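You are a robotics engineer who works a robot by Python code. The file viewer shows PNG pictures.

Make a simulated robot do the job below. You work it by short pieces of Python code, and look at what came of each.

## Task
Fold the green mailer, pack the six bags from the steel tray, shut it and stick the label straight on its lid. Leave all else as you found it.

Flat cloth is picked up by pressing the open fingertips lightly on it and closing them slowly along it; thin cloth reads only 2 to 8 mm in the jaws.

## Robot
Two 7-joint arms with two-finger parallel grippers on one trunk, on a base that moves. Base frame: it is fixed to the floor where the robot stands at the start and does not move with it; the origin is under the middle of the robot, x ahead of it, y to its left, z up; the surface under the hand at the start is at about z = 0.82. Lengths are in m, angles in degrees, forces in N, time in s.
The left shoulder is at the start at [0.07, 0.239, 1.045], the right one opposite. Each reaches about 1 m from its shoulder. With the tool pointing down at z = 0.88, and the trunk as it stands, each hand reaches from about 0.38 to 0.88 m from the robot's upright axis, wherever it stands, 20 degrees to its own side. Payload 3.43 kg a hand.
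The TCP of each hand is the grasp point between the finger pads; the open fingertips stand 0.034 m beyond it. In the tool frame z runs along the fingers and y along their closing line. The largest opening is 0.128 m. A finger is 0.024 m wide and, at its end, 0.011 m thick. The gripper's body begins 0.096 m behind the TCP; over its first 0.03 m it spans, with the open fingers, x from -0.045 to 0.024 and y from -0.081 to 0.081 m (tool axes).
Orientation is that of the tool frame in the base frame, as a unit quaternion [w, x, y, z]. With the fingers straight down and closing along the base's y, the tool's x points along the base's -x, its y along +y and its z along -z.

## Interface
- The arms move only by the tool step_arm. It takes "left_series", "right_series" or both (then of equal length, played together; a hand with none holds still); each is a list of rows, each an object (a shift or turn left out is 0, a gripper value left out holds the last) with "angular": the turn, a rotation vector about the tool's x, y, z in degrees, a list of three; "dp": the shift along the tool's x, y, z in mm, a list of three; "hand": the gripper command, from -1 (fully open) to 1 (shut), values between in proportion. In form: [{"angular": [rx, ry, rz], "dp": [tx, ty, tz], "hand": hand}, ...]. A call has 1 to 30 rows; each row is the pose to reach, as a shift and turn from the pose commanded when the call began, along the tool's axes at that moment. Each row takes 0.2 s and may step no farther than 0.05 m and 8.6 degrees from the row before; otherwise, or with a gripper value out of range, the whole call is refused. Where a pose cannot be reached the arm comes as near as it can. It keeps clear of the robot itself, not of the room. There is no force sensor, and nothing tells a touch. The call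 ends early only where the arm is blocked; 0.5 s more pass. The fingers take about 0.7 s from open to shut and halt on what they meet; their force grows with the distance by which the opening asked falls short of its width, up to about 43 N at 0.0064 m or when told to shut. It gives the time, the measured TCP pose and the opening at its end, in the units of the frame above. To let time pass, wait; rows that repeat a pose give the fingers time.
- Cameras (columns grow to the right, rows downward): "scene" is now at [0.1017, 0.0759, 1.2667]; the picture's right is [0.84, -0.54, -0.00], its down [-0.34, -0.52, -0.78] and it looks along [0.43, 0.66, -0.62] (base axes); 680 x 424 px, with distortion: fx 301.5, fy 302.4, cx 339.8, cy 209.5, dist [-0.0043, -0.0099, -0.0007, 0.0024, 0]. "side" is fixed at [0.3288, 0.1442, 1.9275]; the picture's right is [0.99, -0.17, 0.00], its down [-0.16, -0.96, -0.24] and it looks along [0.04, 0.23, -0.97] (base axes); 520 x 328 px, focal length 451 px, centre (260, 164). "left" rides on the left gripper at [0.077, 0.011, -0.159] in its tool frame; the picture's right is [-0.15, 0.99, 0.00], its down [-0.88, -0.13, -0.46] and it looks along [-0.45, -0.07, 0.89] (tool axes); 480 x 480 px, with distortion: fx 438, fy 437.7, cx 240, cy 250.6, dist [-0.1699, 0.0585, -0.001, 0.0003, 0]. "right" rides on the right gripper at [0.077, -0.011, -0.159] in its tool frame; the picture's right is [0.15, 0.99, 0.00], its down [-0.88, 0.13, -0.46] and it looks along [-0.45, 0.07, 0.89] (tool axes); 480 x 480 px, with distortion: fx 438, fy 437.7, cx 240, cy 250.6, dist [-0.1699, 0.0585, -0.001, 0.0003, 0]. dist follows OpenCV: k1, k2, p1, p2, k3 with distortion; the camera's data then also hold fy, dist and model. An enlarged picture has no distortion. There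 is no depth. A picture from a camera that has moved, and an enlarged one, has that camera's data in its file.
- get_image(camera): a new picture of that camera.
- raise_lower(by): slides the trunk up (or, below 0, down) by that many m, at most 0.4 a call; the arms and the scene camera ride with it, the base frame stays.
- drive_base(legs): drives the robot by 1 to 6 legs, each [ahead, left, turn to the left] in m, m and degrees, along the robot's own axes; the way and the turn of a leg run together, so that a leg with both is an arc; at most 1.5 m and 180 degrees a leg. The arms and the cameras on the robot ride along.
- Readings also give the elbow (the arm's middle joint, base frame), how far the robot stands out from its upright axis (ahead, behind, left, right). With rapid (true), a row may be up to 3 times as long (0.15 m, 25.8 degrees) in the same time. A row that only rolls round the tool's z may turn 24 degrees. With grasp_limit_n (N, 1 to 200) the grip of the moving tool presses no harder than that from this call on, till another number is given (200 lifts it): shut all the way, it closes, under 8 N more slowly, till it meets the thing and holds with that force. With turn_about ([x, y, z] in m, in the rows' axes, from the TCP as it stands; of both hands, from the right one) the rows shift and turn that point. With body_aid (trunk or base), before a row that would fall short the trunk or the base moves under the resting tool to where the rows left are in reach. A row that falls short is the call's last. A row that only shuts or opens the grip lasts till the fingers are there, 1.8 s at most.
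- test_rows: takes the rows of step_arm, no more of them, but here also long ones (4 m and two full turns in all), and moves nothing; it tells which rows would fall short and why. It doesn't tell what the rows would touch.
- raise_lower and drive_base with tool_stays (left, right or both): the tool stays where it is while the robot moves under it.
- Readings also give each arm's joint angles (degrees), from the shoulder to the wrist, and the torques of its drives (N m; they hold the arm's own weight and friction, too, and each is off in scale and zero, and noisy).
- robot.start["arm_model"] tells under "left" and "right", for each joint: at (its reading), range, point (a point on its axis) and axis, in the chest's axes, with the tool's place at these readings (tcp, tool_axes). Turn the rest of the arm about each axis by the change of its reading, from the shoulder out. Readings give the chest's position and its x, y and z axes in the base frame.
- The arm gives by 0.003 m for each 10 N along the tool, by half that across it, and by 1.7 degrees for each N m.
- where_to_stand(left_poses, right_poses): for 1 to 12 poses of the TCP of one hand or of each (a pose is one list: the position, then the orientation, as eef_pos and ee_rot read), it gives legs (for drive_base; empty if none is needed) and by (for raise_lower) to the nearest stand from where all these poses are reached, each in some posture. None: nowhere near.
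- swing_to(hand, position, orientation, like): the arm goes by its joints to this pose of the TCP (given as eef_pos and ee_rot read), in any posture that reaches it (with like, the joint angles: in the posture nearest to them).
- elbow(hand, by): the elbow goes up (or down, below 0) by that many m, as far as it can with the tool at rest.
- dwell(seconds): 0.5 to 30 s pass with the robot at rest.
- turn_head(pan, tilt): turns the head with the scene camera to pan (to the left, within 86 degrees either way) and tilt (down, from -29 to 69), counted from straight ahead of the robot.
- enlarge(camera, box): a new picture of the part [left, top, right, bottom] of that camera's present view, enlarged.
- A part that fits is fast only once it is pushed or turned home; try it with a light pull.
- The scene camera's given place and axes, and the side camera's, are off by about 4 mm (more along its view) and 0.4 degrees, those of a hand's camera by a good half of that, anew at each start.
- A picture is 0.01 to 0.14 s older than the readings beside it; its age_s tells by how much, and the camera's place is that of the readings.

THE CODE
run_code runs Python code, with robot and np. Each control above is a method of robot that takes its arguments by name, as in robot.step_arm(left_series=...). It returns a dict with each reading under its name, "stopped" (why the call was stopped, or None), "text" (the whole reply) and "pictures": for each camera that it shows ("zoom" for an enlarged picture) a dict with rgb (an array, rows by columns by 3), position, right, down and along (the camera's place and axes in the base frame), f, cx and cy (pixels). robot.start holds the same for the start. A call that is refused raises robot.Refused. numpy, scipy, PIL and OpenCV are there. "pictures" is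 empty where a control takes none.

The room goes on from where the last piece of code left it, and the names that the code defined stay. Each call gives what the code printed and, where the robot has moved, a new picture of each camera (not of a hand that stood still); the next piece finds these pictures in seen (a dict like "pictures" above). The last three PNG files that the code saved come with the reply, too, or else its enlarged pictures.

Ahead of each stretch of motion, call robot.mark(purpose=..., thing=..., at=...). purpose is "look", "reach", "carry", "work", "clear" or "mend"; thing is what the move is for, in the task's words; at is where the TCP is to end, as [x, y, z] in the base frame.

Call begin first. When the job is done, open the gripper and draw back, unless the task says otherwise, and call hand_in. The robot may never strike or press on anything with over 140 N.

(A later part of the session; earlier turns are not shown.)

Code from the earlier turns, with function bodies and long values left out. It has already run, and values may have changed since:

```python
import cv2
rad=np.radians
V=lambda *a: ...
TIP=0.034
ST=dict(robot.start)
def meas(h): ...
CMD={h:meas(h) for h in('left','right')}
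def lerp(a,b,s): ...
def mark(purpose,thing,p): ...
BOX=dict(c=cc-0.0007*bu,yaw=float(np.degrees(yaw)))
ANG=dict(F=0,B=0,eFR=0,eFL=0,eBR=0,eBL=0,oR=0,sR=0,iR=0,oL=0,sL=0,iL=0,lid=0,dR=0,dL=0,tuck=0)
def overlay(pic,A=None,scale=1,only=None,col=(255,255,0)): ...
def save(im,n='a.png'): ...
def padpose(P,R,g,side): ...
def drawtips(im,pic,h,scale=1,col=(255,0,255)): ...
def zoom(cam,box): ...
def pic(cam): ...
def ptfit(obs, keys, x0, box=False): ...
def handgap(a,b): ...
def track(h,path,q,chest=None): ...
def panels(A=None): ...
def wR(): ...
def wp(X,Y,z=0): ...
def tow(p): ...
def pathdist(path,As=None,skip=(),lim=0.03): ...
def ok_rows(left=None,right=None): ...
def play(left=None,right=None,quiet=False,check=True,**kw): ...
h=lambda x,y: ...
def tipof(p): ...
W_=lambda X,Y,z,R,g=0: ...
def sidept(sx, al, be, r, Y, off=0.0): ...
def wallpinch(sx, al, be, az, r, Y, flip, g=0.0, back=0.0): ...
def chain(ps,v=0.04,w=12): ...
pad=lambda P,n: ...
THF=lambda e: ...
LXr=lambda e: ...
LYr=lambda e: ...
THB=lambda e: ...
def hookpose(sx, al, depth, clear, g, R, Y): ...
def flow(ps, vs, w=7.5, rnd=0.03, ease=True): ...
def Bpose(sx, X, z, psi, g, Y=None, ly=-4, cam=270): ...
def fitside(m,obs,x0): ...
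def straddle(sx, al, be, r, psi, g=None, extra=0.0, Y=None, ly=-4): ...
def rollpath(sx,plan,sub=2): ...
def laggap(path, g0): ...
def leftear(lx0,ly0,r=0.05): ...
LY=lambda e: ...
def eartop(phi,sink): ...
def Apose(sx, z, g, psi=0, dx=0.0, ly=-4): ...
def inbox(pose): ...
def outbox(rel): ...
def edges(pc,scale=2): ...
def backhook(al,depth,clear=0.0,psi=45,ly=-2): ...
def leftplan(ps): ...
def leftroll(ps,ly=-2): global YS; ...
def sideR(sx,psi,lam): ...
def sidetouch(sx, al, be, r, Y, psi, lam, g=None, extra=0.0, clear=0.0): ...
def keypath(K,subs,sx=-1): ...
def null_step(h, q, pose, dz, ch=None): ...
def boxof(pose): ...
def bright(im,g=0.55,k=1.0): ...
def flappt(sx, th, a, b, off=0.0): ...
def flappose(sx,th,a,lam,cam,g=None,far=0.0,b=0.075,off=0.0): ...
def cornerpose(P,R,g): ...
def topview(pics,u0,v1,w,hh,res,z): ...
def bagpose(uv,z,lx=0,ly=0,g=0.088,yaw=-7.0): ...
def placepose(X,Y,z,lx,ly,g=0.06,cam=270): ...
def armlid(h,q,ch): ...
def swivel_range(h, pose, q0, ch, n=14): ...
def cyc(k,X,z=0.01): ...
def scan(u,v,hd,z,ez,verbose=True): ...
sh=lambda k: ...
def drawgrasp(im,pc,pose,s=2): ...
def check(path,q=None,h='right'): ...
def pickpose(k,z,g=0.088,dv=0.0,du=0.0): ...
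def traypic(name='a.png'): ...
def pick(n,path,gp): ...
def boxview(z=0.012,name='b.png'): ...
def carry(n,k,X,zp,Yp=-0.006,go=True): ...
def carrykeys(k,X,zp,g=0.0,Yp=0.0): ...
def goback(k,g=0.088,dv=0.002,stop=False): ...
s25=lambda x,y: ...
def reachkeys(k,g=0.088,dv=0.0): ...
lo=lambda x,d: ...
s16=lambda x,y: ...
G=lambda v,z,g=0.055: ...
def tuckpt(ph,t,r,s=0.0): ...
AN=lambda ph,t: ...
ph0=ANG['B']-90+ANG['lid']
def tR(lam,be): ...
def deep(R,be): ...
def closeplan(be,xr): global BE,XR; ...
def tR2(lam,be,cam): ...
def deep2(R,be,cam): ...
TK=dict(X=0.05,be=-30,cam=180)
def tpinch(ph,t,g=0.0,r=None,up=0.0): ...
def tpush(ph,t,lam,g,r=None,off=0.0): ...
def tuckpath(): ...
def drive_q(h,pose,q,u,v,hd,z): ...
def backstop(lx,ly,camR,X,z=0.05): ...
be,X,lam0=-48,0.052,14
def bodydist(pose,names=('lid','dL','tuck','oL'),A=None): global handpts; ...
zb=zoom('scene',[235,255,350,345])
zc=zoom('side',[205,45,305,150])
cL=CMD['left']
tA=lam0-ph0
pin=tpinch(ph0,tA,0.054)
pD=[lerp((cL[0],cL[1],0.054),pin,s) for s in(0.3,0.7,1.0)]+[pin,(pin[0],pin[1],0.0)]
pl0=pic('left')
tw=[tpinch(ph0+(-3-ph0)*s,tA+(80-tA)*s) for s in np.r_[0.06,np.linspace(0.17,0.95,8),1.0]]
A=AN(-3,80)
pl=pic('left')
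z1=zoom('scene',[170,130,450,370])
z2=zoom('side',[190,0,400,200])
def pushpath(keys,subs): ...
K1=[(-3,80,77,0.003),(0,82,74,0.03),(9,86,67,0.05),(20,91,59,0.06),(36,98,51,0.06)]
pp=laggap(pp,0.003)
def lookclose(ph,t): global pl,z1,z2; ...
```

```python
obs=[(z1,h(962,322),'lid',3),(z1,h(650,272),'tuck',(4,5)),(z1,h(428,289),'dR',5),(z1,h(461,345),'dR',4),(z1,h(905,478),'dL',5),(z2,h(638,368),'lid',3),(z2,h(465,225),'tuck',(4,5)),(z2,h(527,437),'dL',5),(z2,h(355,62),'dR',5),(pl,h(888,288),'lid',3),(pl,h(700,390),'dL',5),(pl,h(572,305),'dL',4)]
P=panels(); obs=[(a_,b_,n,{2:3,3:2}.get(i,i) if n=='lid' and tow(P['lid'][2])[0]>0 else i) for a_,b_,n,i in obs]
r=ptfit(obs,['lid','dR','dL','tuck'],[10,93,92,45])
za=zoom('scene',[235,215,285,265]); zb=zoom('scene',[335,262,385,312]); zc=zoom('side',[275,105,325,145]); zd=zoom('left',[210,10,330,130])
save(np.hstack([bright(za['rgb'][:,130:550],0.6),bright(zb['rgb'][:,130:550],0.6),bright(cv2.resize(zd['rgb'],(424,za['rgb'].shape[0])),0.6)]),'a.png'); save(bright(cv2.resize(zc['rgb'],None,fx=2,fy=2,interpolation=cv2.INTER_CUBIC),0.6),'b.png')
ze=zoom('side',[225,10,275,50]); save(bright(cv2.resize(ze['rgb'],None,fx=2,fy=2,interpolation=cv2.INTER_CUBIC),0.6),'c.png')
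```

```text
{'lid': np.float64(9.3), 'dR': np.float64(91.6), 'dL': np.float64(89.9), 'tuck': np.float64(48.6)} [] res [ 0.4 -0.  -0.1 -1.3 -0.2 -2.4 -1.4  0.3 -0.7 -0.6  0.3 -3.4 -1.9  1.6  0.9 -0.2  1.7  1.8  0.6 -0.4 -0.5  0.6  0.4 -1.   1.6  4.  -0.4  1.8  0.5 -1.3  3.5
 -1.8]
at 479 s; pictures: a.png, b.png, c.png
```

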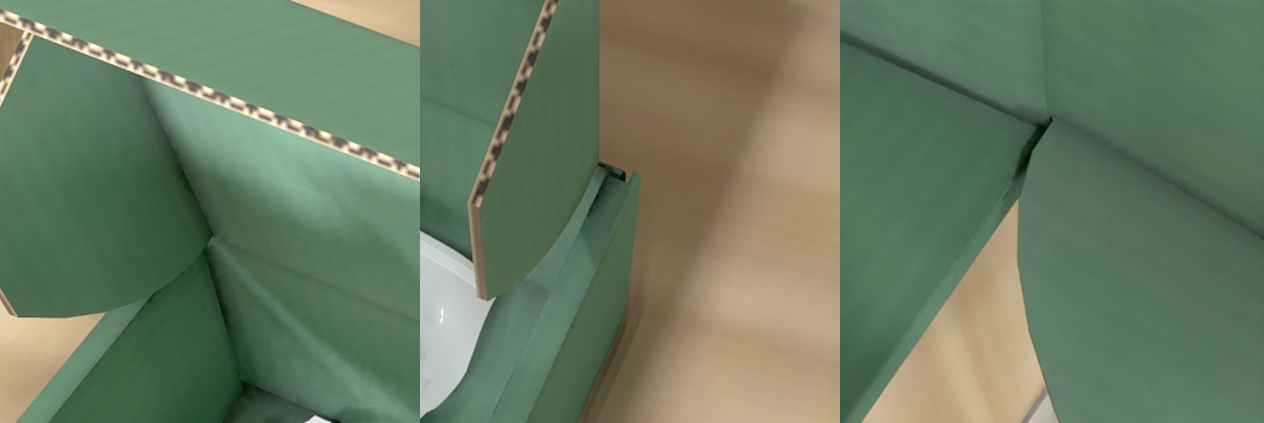

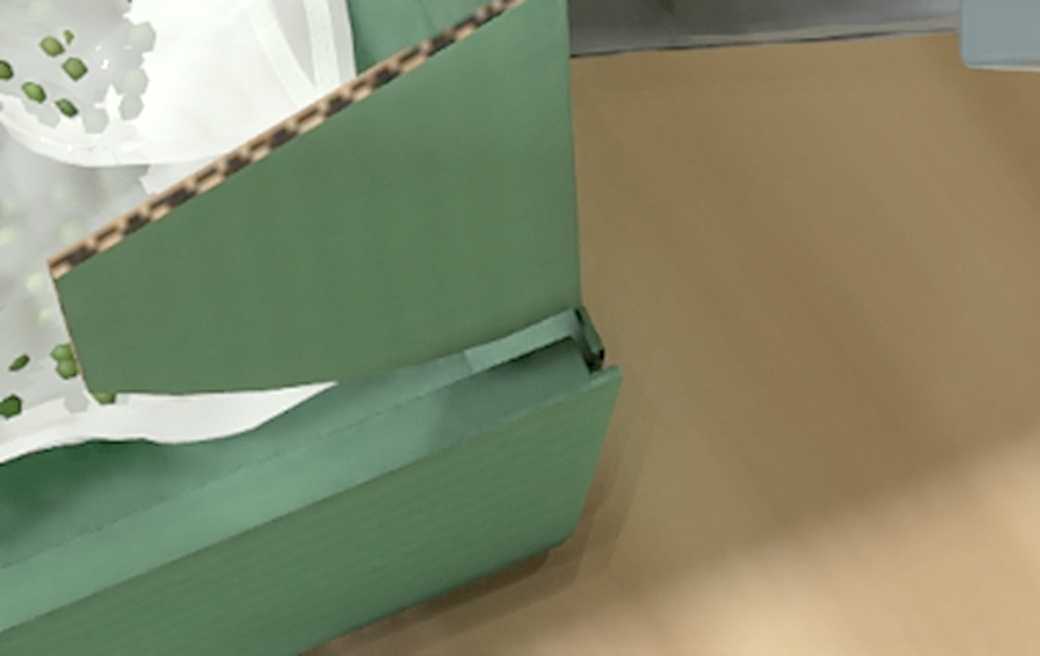

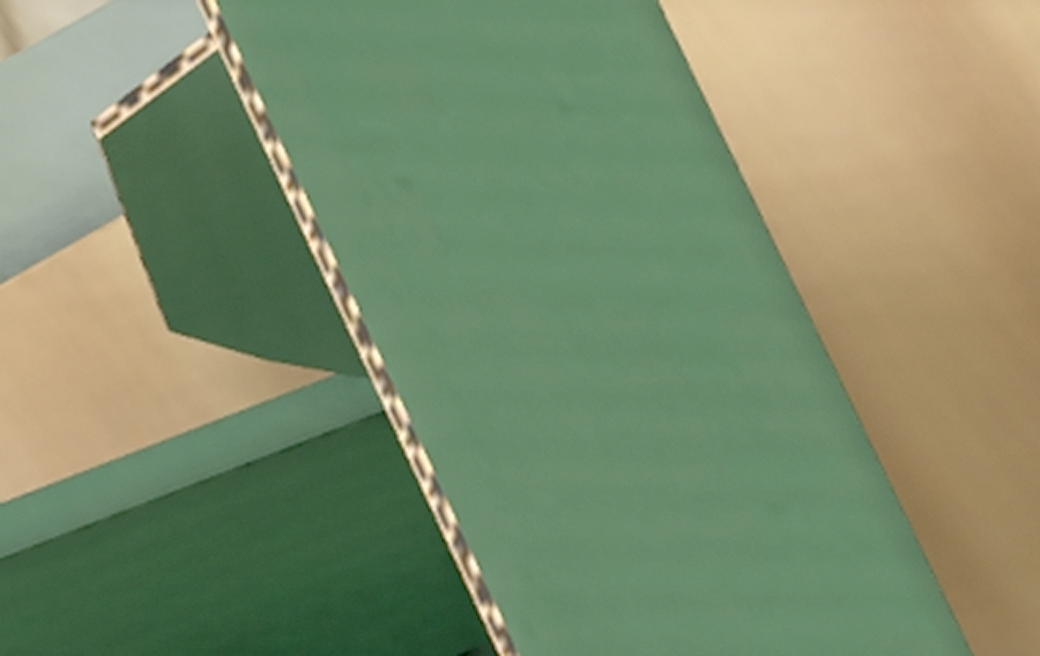

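```python
ANG.update({k:float(v) for k,v in r.items()}); ph1=ANG['B']-90+ANG['lid']; t1=ANG['tuck']; print(ph1,t1)
RS=0.051
def tstrad(ph,t,lam,g=None,clr=0.0,off=0.0,r=None):
    R=tR2(lam,TK['be'],TK['cam']); Rw=wR().T@R; e=V(0,np.cos(rad(lam)),np.sin(rad(lam))); sy=1 if Rw[:,1]@e>0 else -1
    ps=rad(ph+t); n=V(0,np.cos(ps),np.sin(ps)); dr=V(0,-np.sin(ps),np.cos(ps)); P=tuckpt(ph,t,RS if r is None else r,0.0015+off)+V(TK['X'],0,0)
    if e@n>0: P=P+dr*0.009+e*0.009          # the finger's back corner touches
    nl=V(0,np.cos(rad(ph)),np.sin(rad(ph))); C=tuckpt(ph,t,0)
    gl=((C+nl*(0.0015+clr)-P)@nl)/(e@nl); s=(C-(P+e*gl))@V(0,-np.sin(rad(ph)),np.cos(rad(ph)))
    return padpose(wp(*P)-deep2(R,TK['be'],TK['cam']),R,gl if g is None else g,-sy),gl,s
TK.update(X=0.052,be=-42,cam=180)
KS=[(ph1,t1,13),(17,52,13),(26,57,13),(35,66,13),(42,80,14),(47,94,18),(52,103,21),(56,107,24),(61,106,25),(66,104,26)]
for k in KS:
    p,gl,s=tstrad(*k); print(np.round(k,1),'gap',round(gl,4),'s',round(s,3),'tuck tip',tuckpt(k[0],k[1],0.074).round(3)[1:],pathdist([tstrad(*k,g=0.068 if k[0]<40 else None)[0]],AN(k[0],k[1])))
cL=CMD['left']; s0=tstrad(*KS[0],g=0.068,off=0.008)[0]
u1=(cL[0]+wR()@V(0,-0.012,0.08),tR2(38,-46,180),0.064); u2=(s0[0]+wR()@V(0,-0.085,0.022),tR2(22,-43,180),0.068); u3=(s0[0]+wR()@V(0,0.003,0.02),s0[1],0.068)
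pU=flow([cL,u1,u2,u3,s0],[0.03,0.04,0.04,0.02,0.012],rnd=[0.04,0.03,0.01]); q=check(pU,h='left')
for p in pU: print(tipof(p).round(3),pathdist([p],lim=0.02))
allp=[tstrad(*k,g=0.068 if k[0]<40 else None)[0] for k in KS]
Q,e,mg,cl=track('left',allp,q); print(round(e,3),mg.round(),cl,min(handgap(p,meas('right')) for p in allp)); ok_rows(left=pU+allp)
```

```text
7.629092076929615 48.59548987146691
[ 7.6 48.6 13. ] gap 0.0367 s -0.045 tuck tip [-0.001  0.275] {'tuck': (0.0, 0)}
[17 52 13] gap 0.039 s -0.035 tuck tip [-0.033  0.255] {'tuck': (0.0, 0)}
[26 57 13] gap 0.0433 s -0.022 tuck tip [-0.06   0.228] {'tuck': (0.0, 0)}
[35 66 13] gap 0.0511 s -0.003 tuck tip [-0.08   0.193] {'lid': (0.017, 0), 'tuck': (0.001, 0)}
[42 80 14] gap 0.0583 s 0.017 tuck tip [-0.084  0.156] {'lid': (0.001, 0), 'tuck': (0.001, 0)}
[47 94 18] gap 0.06 s 0.031 tuck tip [-0.078  0.128] {'lid': (0.001, 0), 'tuck': (0.001, 0)}
[ 52 103  21] gap 0.0601 s 0.041 tuck tip [-0.071  0.109] {'lid': (0.001, 0), 'tuck': (0.001, 0)}
[ 56 107  24] gap 0.0598 s 0.045 tuck tip [-0.068  0.096] {'lid': (0.001, 0), 'tuck': (0.001, 0)}
[ 61 106  25] gap 0.063 s 0.05 tuck tip [-0.07   0.084] {'F': (0.021, 0), 'lid': (0.001, 0), 'tuck': (0.001, 0)}
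[ 66 104  26] gap 0.067 s 0.054 tuck tip [-0.072  0.071] {'F': (0.007, 0), 'lid': (0.001, 0), 'tuck': (0.001, 0)}
10 rows; ik 0.0 margins [ 68.  54. 109.   3.  68.  23.  76.] {'shelf': 0.099, 'stand': 0.412, 'unit': 0.131} arm-lid 0.122 panels {'tuck': (0.008, 9)} other hand 0.109 elbow end [-0.074 -0.07   1.125]
[ 0.059 -0.072  0.17 ] {}
[ 0.059 -0.078  0.204] {}
[ 0.059 -0.074  0.239] {}
[ 0.06  -0.057  0.27 ] {'tuck': (0.017, 0)}
[ 0.06  -0.035  0.299] {}
[ 0.06  -0.004  0.314] {}
[0.06  0.028 0.313] {}
[0.06  0.05  0.312] {}
[0.06  0.058 0.298] {'tuck': (0.014, 0)}
[0.06  0.057 0.292] {'tuck': (0.008, 0)}
0.0 [ 86.  55. 109.  15.  69.  24. 101.] {'unit': 0.14, 'shelf': 0.105, 'wall': 0.38, 'bench': 0.45, 'stand': 0.41} 0.10552355904273948
at 479 s; pictures: scene, side
```

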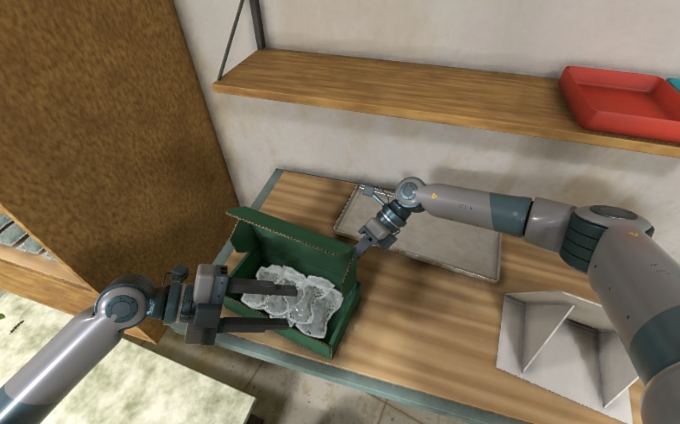

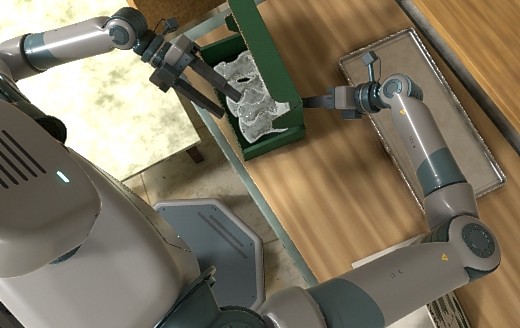

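```python
u1=(cL[0]+wR()@V(0,-0.012,0.085),tR2(34,-46,180),0.064); u2=(s0[0]+wR()@V(0,-0.092,0.027),tR2(21,-43,180),0.068)
pU=flow([cL,u1,u2,u3,s0],[0.03,0.04,0.04,0.02,0.012],rnd=[0.04,0.03,0.01]); q=check(pU,h='left')
mark('mend','green mailer: tuck flap',s0[0]); play(left=pU)
def stradpath(keys,subs):
    out=[]
    for (k0,k1),n in zip(zip(keys,keys[1:]),subs):
        for j in range(1,n+1):
            k=[x+(y-x)*j/n for x,y in zip(k0,k1)]; out.append(tstrad(*k[:3],g=k[3])[0])
    return out
KS1=[(ph1,t1,13,0.068),(9,52,13,0.068),(17,56,13,0.068),(26,61,13,0.068)]
pp=stradpath(KS1,[1,2,3]); mark('work','green mailer: shut the lid',pp[-1][0]); play(left=pp)
lookclose(26,61)
```

```text
10 rows; ik 0.0 margins [ 68.  54. 109.   3.  67.  23.  77.] {'shelf': 0.099, 'stand': 0.412, 'unit': 0.13} arm-lid 0.122 panels {'tuck': (0.008, 9)} other hand 0.109 elbow end [-0.074 -0.07   1.125]
left p [0.2637 0.1547 1.1521] err mm [ 1.5 -0.5  0.8] rot err [-0.  -0.2 -0. ] gap 0.0678 elbow [-0.076 -0.075  1.125] q [53.6, 31.5, -37.9, 115.1, 95.1, -91.0, -48.2]
right p [0.3279 0.2092 0.9092] err mm [ 2.6 -1.2 -0.4] rot err [ 0.1 -0.2  0.2] gap 0.0 elbow [0.75  0.188 1.168] q [65.4, 29.4, -90.3, 82.3, -60.2, 59.3, -16.0]
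left p [0.2518 0.0918 1.1029] err mm [-0.3 -1.9  2.4] rot err [ 0.1 -0.2  0.1] gap 0.0676 elbow [-0.102 -0.139  1.094] q [43.8, 38.1, -36.7, 125.3, 93.1, -86.9, -48.6]
right p [0.3278 0.209  0.9092] err mm [ 2.5 -1.4 -0.4] rot err [0.1 0.  0.2] gap 0.0 elbow [0.75  0.188 1.168] q [65.4, 29.4, -90.3, 82.2, -60.1, 59.3, -16.0]
at 483 s; pictures: scene, left, side, a.png, b.png, c.png
```

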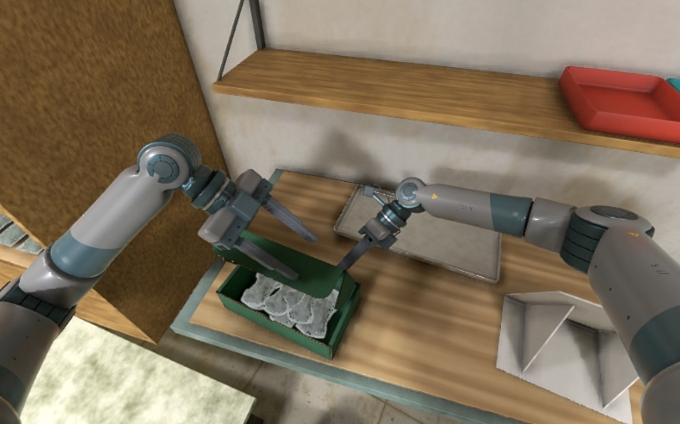

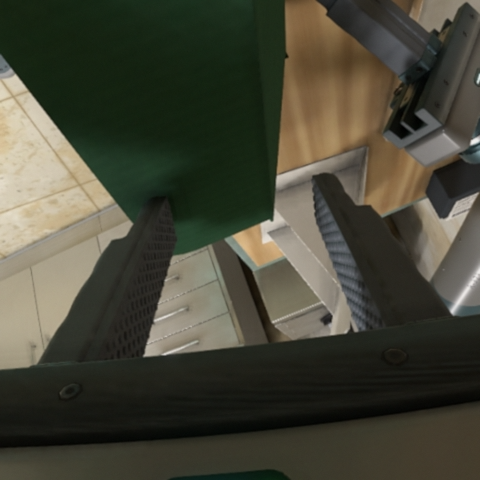

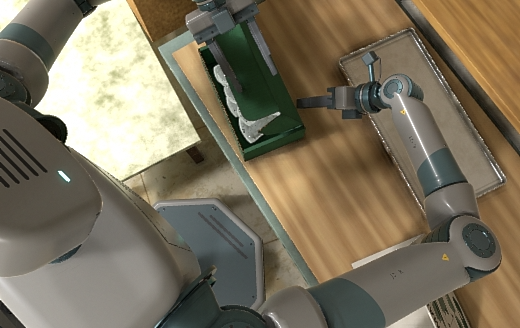

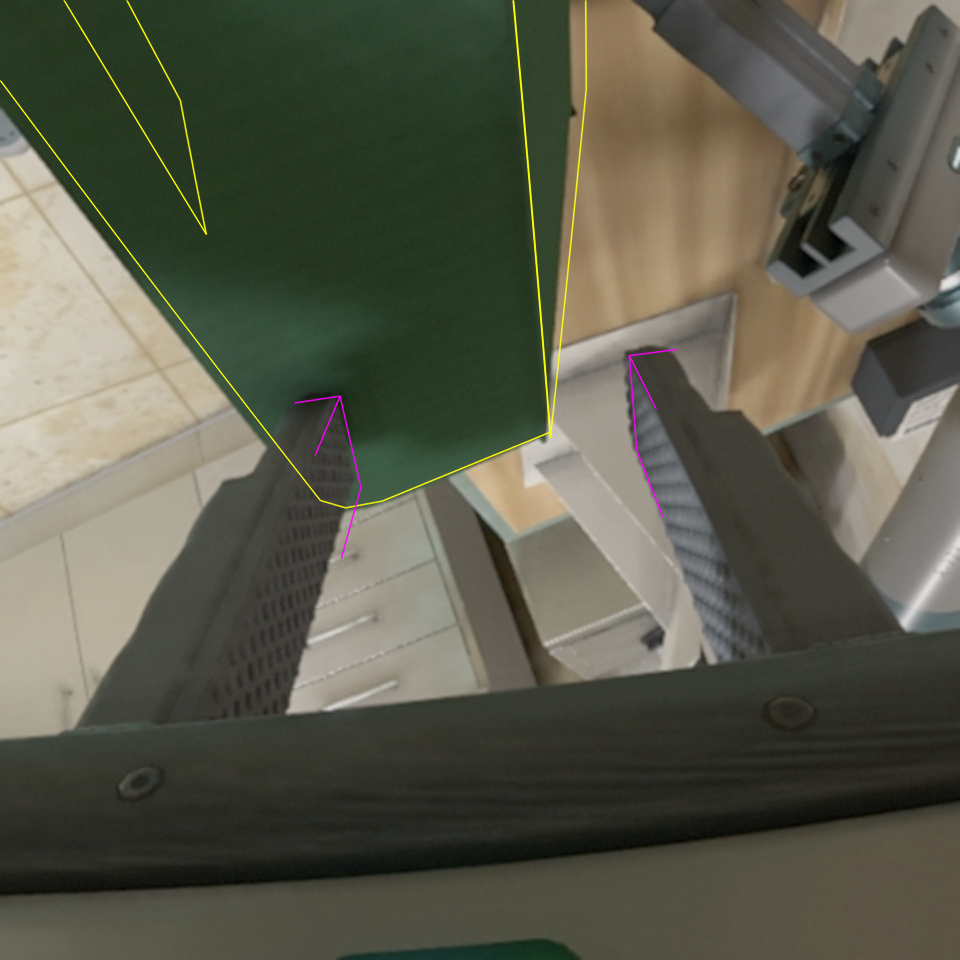

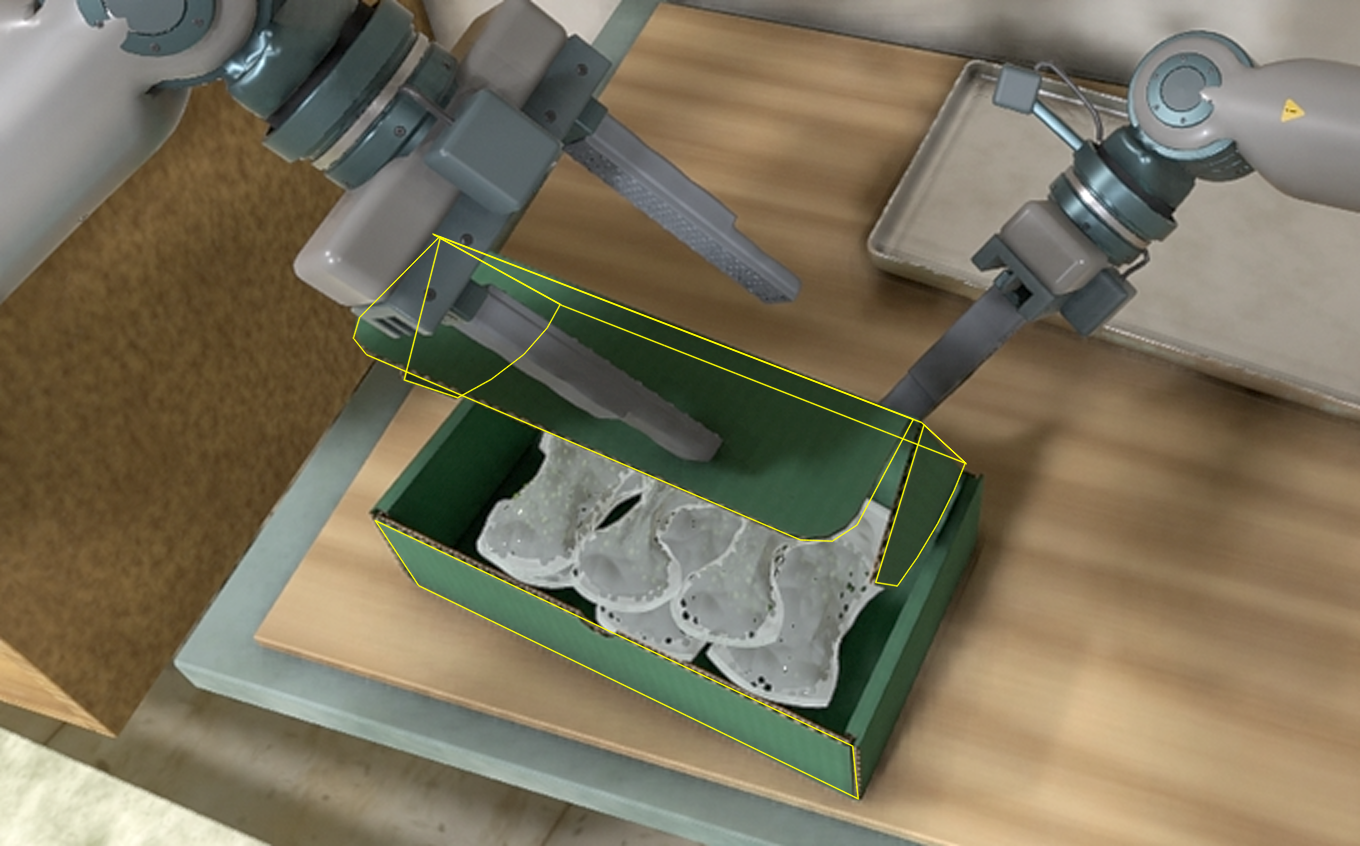

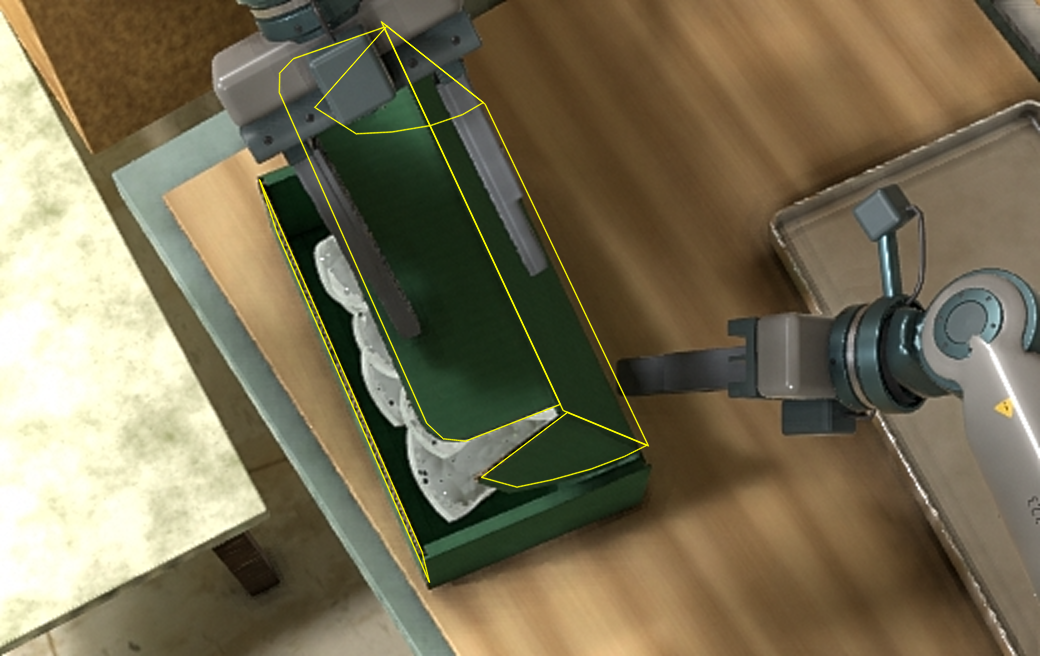

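```python
ANG['B']=89.3
KS2=[(26,61,13,0.068),(35,69,13,0.066),(42,81,14,0.063),(47,94,18,0.063)]
pp=stradpath(KS2,[2,2,2]); pp=[(p[0],p[1],g) for p,g in zip(pp,[0.068,0.064,0.064,0.063,0.063,0.063])]
pp=[tstrad(*k,g=g)[0] for k,g in zip([(30,64.5,13),(35,69,13),(38.5,75,13.5),(42,81,14),(44.5,87.5,16),(47,94,18)],[0.068,0.063,0.063,0.063,0.063,0.063])]
check(pp,h='left'); play(left=pp); lookclose(47,94)
```

```text
6 rows; ik 0.0 margins [ 96.  62. 110.  16.  72.  29. 112.] {'shelf': 0.178, 'stand': 0.412, 'unit': 0.154} arm-lid 0.078 panels {'tuck': (-0.002, 4)} other hand 0.114 elbow end [-0.109 -0.215  1.059]
left p [0.2461 0.0548 1.024 ] err mm [-0.4 -4.8  0.9] rot err [-0.5 -0.1 -0.1] gap 0.0628 elbow [-0.113 -0.216  1.06 ] q [30.0, 42.9, -36.0, 129.3, 85.2, -79.2, -58.8]
right p [0.3277 0.209  0.9092] err mm [ 2.4 -1.4 -0.4] rot err [ 0.1 -0.2  0.2] gap 0.0 elbow [0.75  0.188 1.168] q [65.4, 29.3, -90.2, 82.1, -60.1, 59.4, -16.1]
at 485 s; pictures: scene, left, side, a.png, b.png, c.png
```

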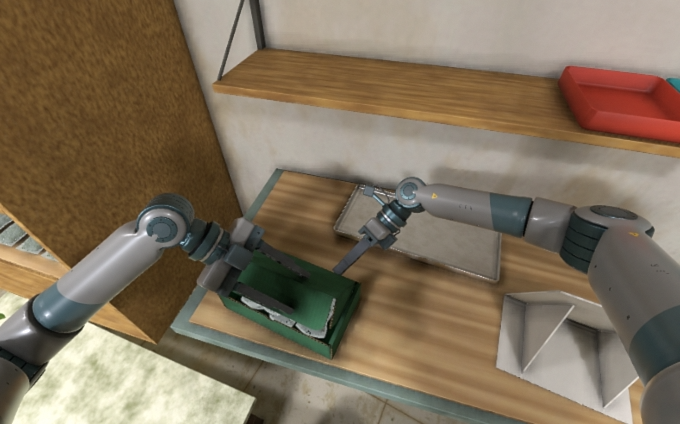

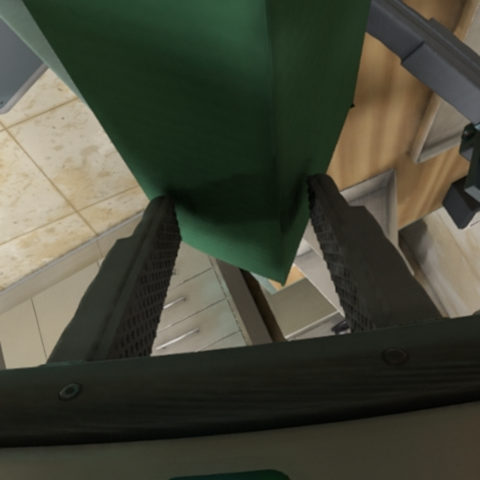

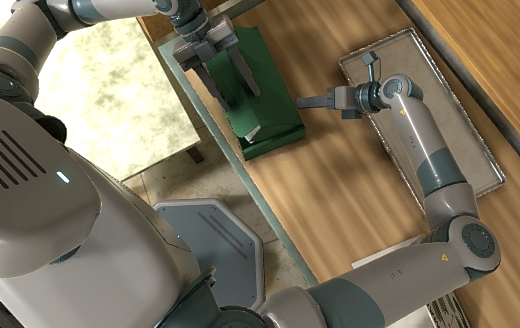

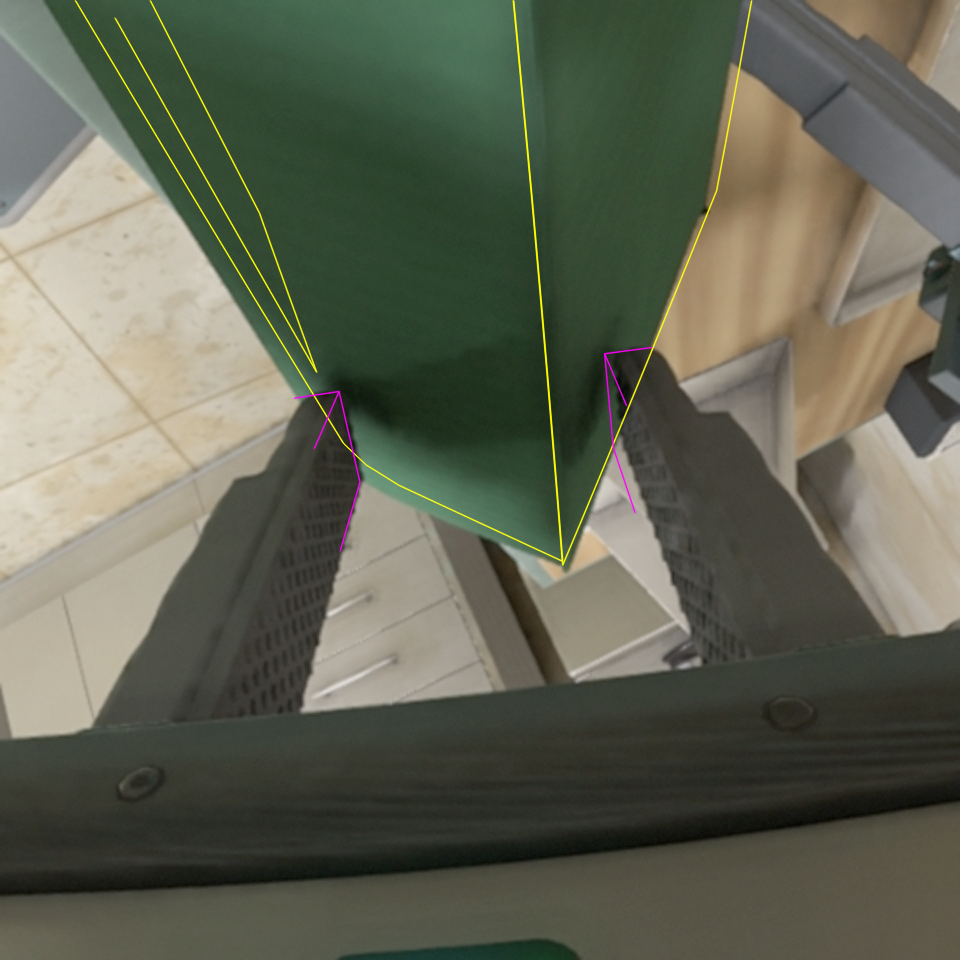

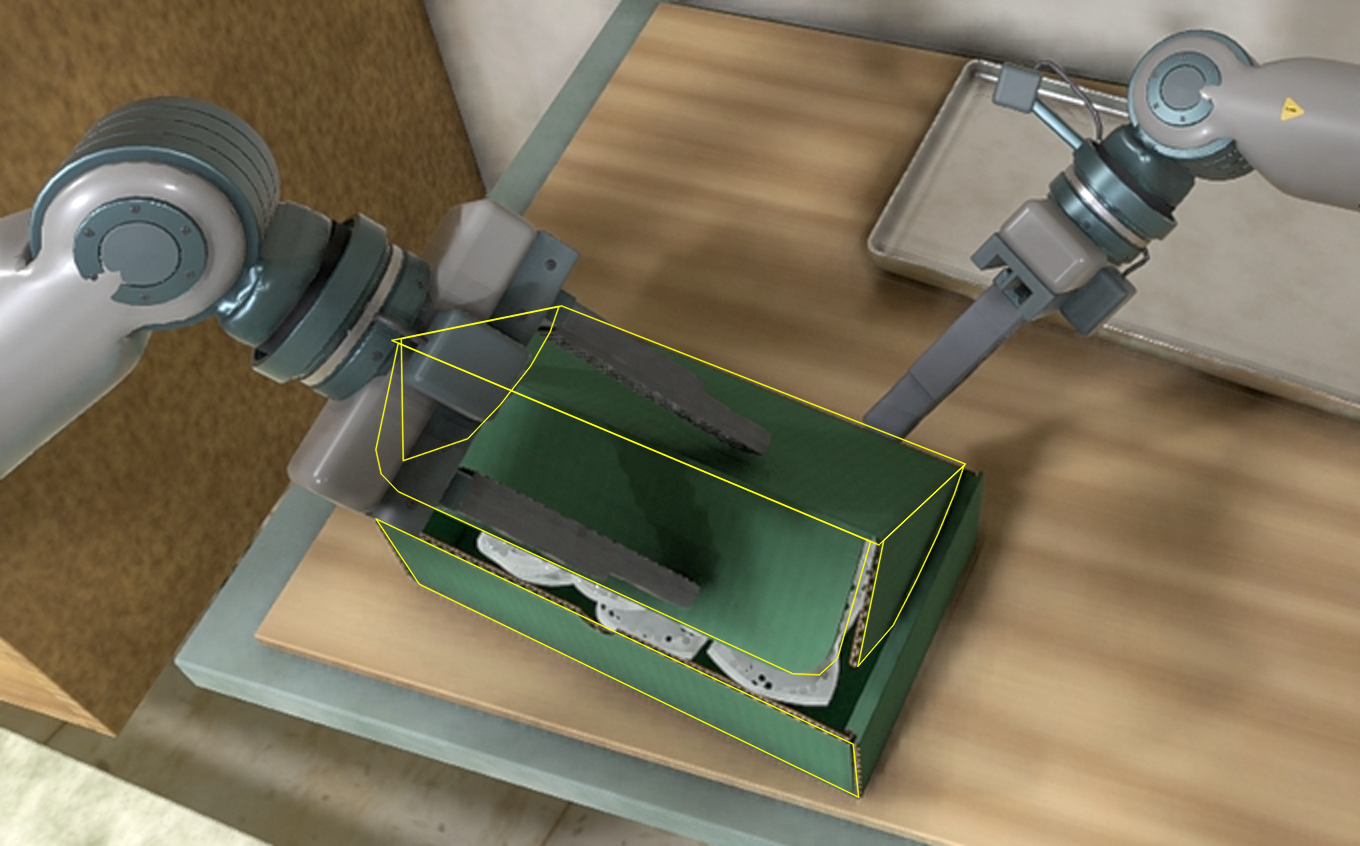

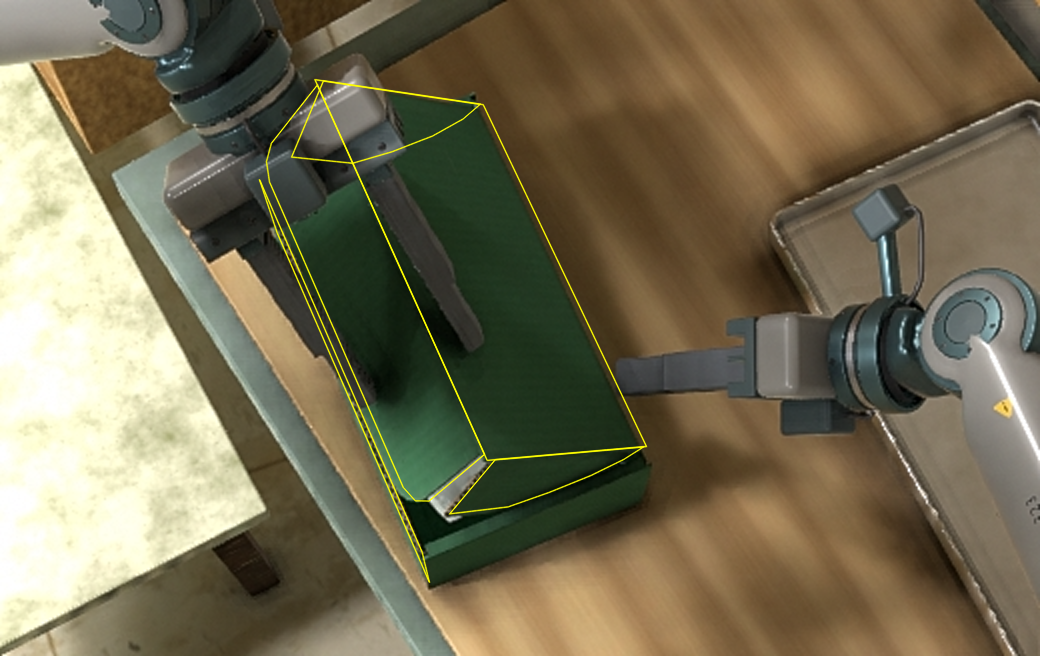

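```python
dy=wR()@V(0,0.002,0); shf=lambda p,d=1.0:(p[0]+dy*d,p[1],p[2])
pp=[shf(tstrad(*k,g=0.063)[0],d) for k,d in zip([(49.5,99,19.5),(52,103,21),(55,106,23),(57.5,107,24)],[0.4,0.8,1,1])]
play(left=pp); lookclose(57.5,107)
zc=zoom('side',[215,85,285,165]); save(bright(overlay(zc,AN(57.5,107),scale=2,only=['tuck','F']),0.6),'c.png')
```

```text
left p [0.2471 0.0542 0.9947] err mm [ 0.9 -4.   2.1] rot err [-0.1 -0.1 -0.3] gap 0.063 elbow [-0.108 -0.252  1.043] q [23.7, 44.0, -35.5, 129.4, 80.4, -72.7, -66.8]
right p [0.3279 0.2093 0.9094] err mm [ 2.5 -1.  -0.2] rot err [ 0.1 -0.2  0.2] gap 0.0 elbow [0.75  0.188 1.168] q [65.5, 29.4, -90.2, 82.0, -60.1, 59.5, -16.1]
at 486 s; pictures: scene, left, side, a.png, b.png, c.png
```

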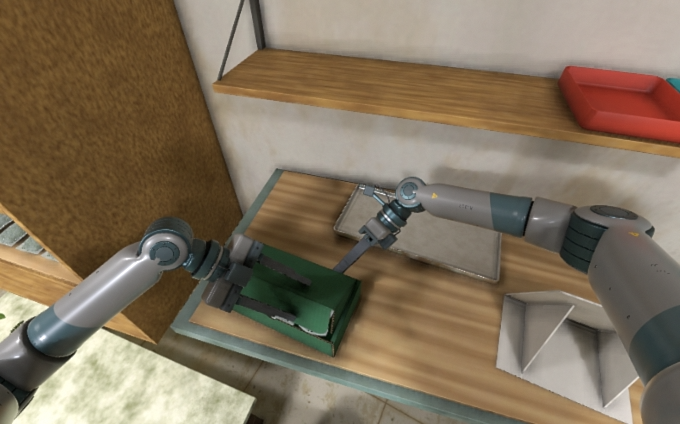

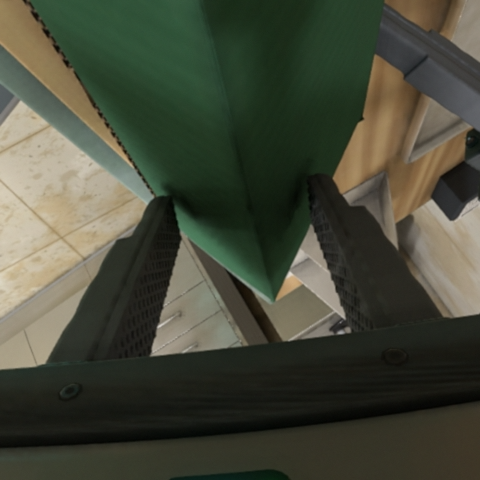

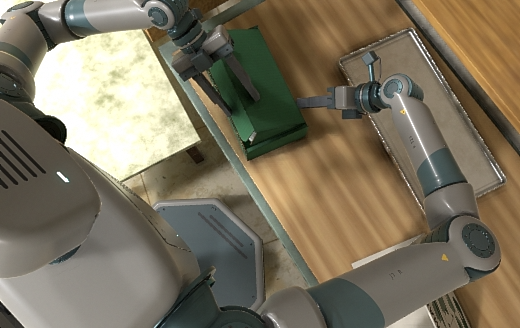

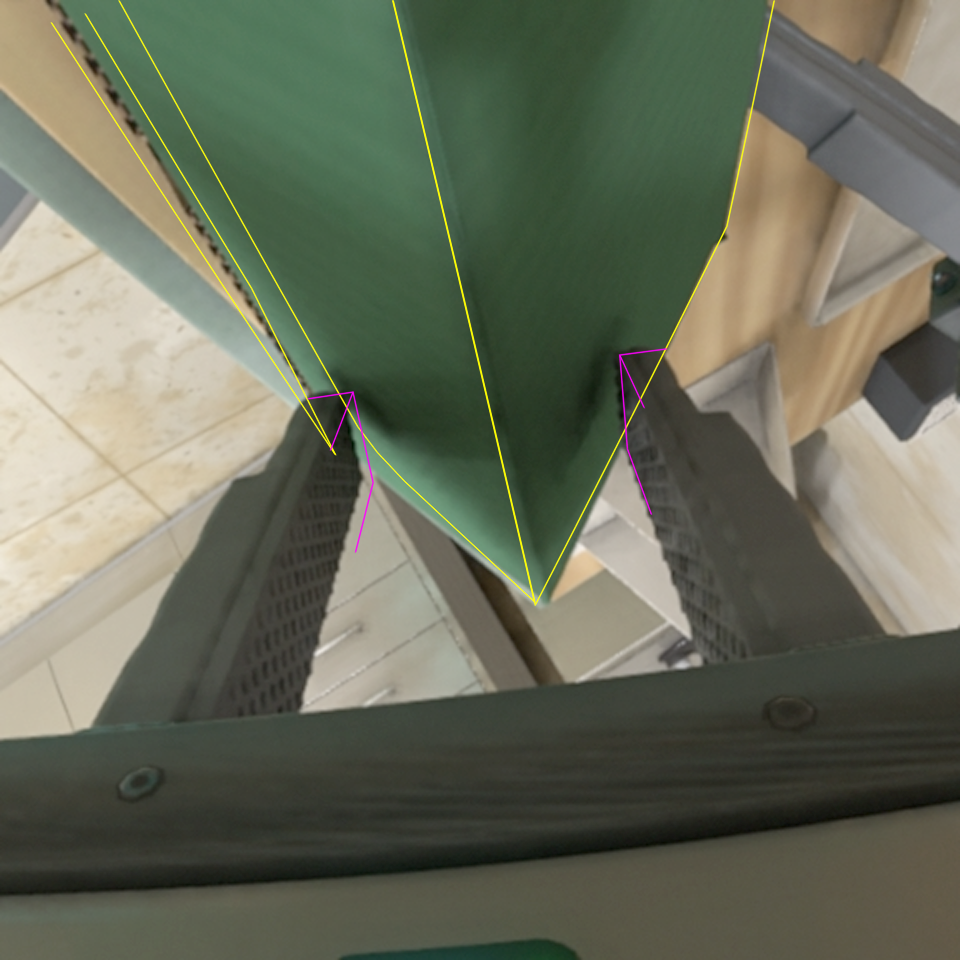

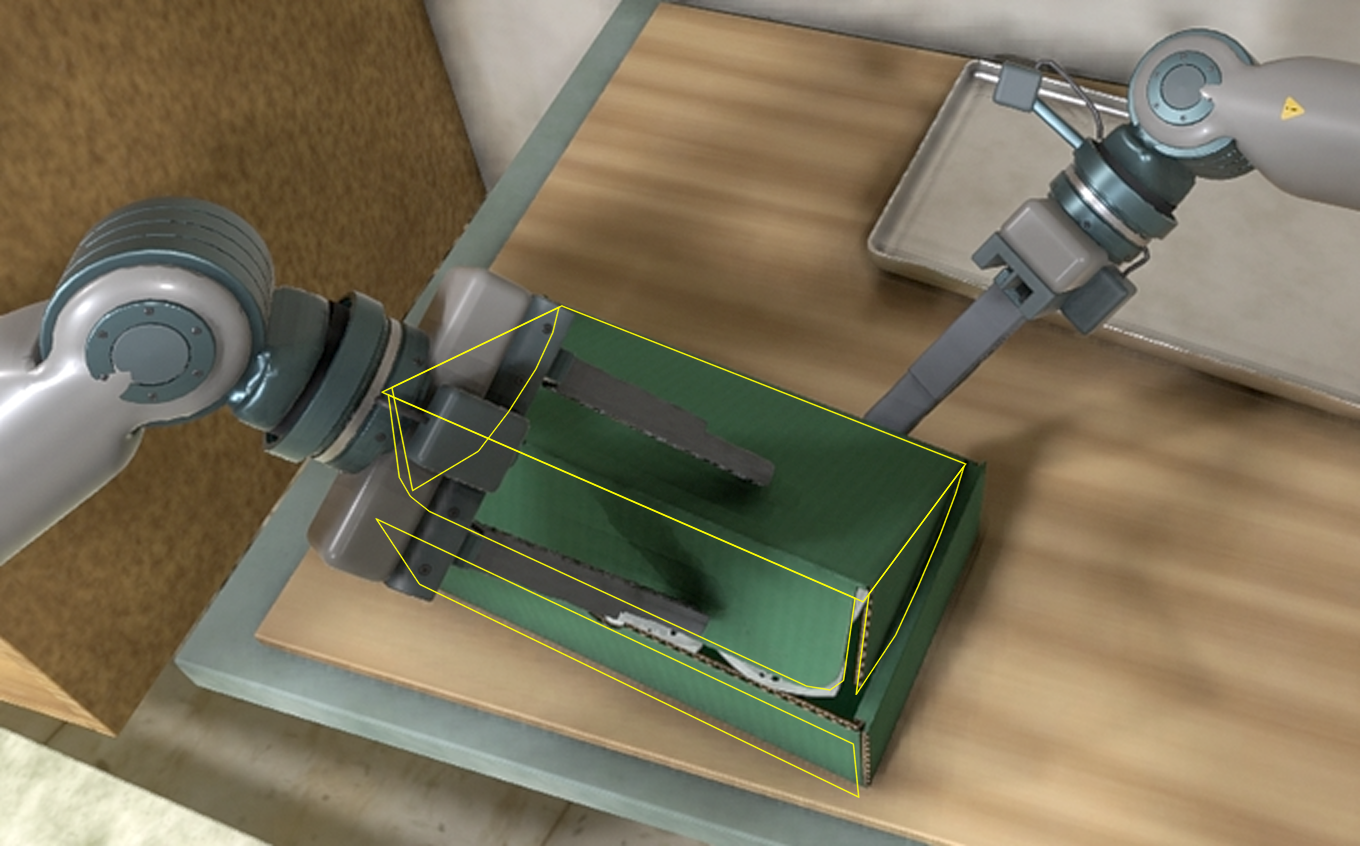

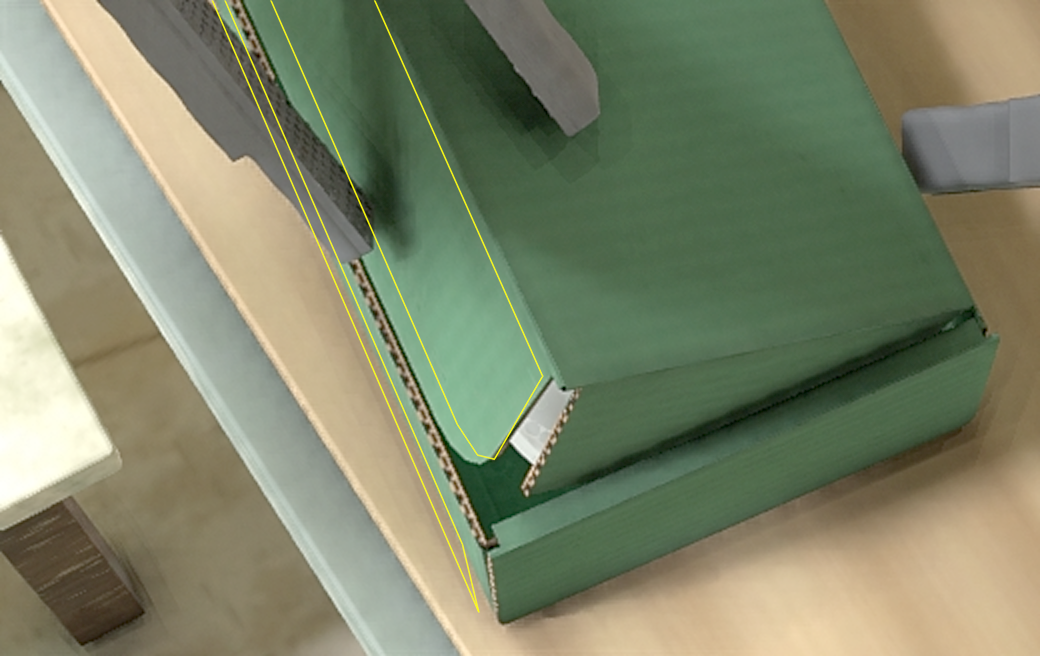

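```python
P=panels(); fx=lambda n,i:{2:3,3:2}.get(i,i) if n in('lid','F') and not isinstance(i,tuple) and tow(P[n][2])[0]>0 else i
obs=[(zc,h(490,543),'F',3),(zc,h(236,10),'F',(2,3)),(zc,h(563,386),'lid',3),(zc,h(400,70),'lid',(2,3)),(zc,h(972,310),'lid',0),(zc,h(435,425),'tuck',(4,5)),(zc,h(383,290),'tuck',(4,5)),(zc,h(527,492),'dL',5),(zc,h(503,621),'oL',3),(zc,h(998,338),'oL',1),
     (z1,h(862,724),'F',3),(z1,h(485,530),'F',(2,3)),(z1,h(866,588),'lid',3),(z1,h(760,667),'tuck',(4,5)),(z1,h(640,612),'tuck',(4,5)),(z1,h(868,786),'oL',3),(z1,h(986,465),'oL',1),
     (pl,h(120,105),'F',(2,3)),(pl,h(270,340),'F',(2,3)),(pl,h(545,603),'lid',3),(pl,h(412,20),'lid',(2,3))]
obs=[(a_,b_,n,fx(n,i)) for a_,b_,n,i in obs]; old=dict(BOX)
r=ptfit(obs,['lid','tuck','B','F'],[57,100,89,88.5],box=True); print(old)
A=dict(r); P2=panels(A); print('tuck edge',tow(P2['tuck'][4]).round(4),'wall top',tow(P2['F'][2]).round(4))
m=meas('left'); print('fingers',[tow(m[0]+m[1]@V(0.011,s*m[2]/2,TIP)).round(4) for s in(1,-1)])
save(bright(overlay(zc,A,scale=2,only=['tuck','F','lid']),0.6),'c.png')
```

```text
{'lid': np.float64(54.4), 'tuck': np.float64(102.6), 'B': np.float64(92.4), 'F': np.float64(89.5)} [  0.2189   0.1163 170.7963] res [ -1.5  -0.1   0.4   4.8  -0.3  -1.2  -0.1   3.8  -0.6   0.5   0.3   2.2   0.2  -1.7  -0.7   0.3  -1.7  -1.3   0.2   0.    1.9   0.5   0.6  -2.6  -1.  -11.3
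   1.4  -2.6  -1.4  -1.4  -1.3   1.3  -2.5  -0.9   1.4   1.7   0.9   4.4   4.4   0.1  -0.5   0.7   1.2]
{'c': array([0.217 , 0.1111, 0.835 ]), 'yaw': np.float64(170.6583208805489)}
tuck edge [-0.112  -0.0792  0.0961] wall top [-0.142  -0.0797  0.081 ]
fingers [array([ 0.0527, -0.0149,  0.1427]), array([ 0.0523, -0.0724,  0.1171])]
at 486 s; pictures: c.png
```

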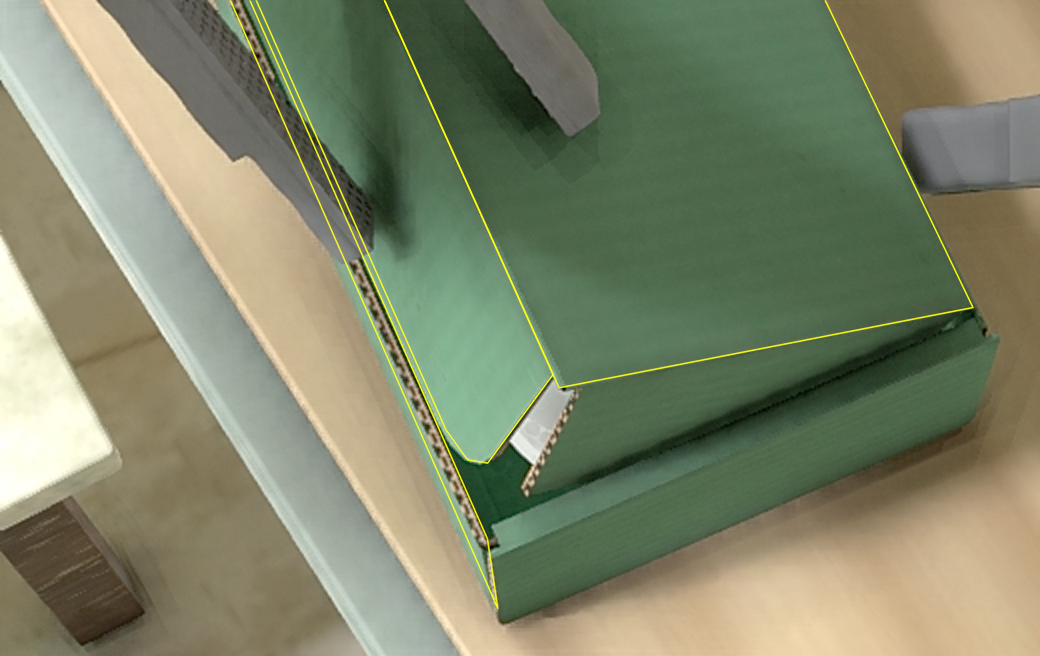

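```python
ANG.update(B=91.5,F=89.0)
c=CMD['left']; n1=(c[0]+wR()@V(0,0.0035,-0.002),c[1],0.057)
play(left=[lerp(c,n1,1.0),n1])
zc=zoom('side',[215,85,285,165]); z1=zoom('scene',[230,270,360,365]); pl=pic('left')
save(bright(cv2.resize(zc['rgb'],None,fx=2,fy=2,interpolation=cv2.INTER_CUBIC),0.6),'c.png'); save(bright(cv2.resize(z1['rgb'],None,fx=2,fy=2,interpolation=cv2.INTER_CUBIC),0.7),'b.png')
```

```text
left p [0.2474 0.0576 0.9934] err mm [ 0.6 -4.   2.8] rot err [-0.2 -0.2 -0.2] gap 0.0572 elbow [-0.106 -0.246  1.042] q [23.9, 43.7, -35.8, 128.7, 80.4, -72.7, -67.1]
right p [0.3279 0.2094 0.9097] err mm [ 2.6 -1.   0.1] rot err [ 0.2 -0.1  0.2] gap 0.0 elbow [0.75  0.188 1.168] q [65.5, 29.4, -90.2, 82.1, -60.1, 59.5, -16.1]
at 488 s; pictures: scene, left, side, c.png, b.png
```

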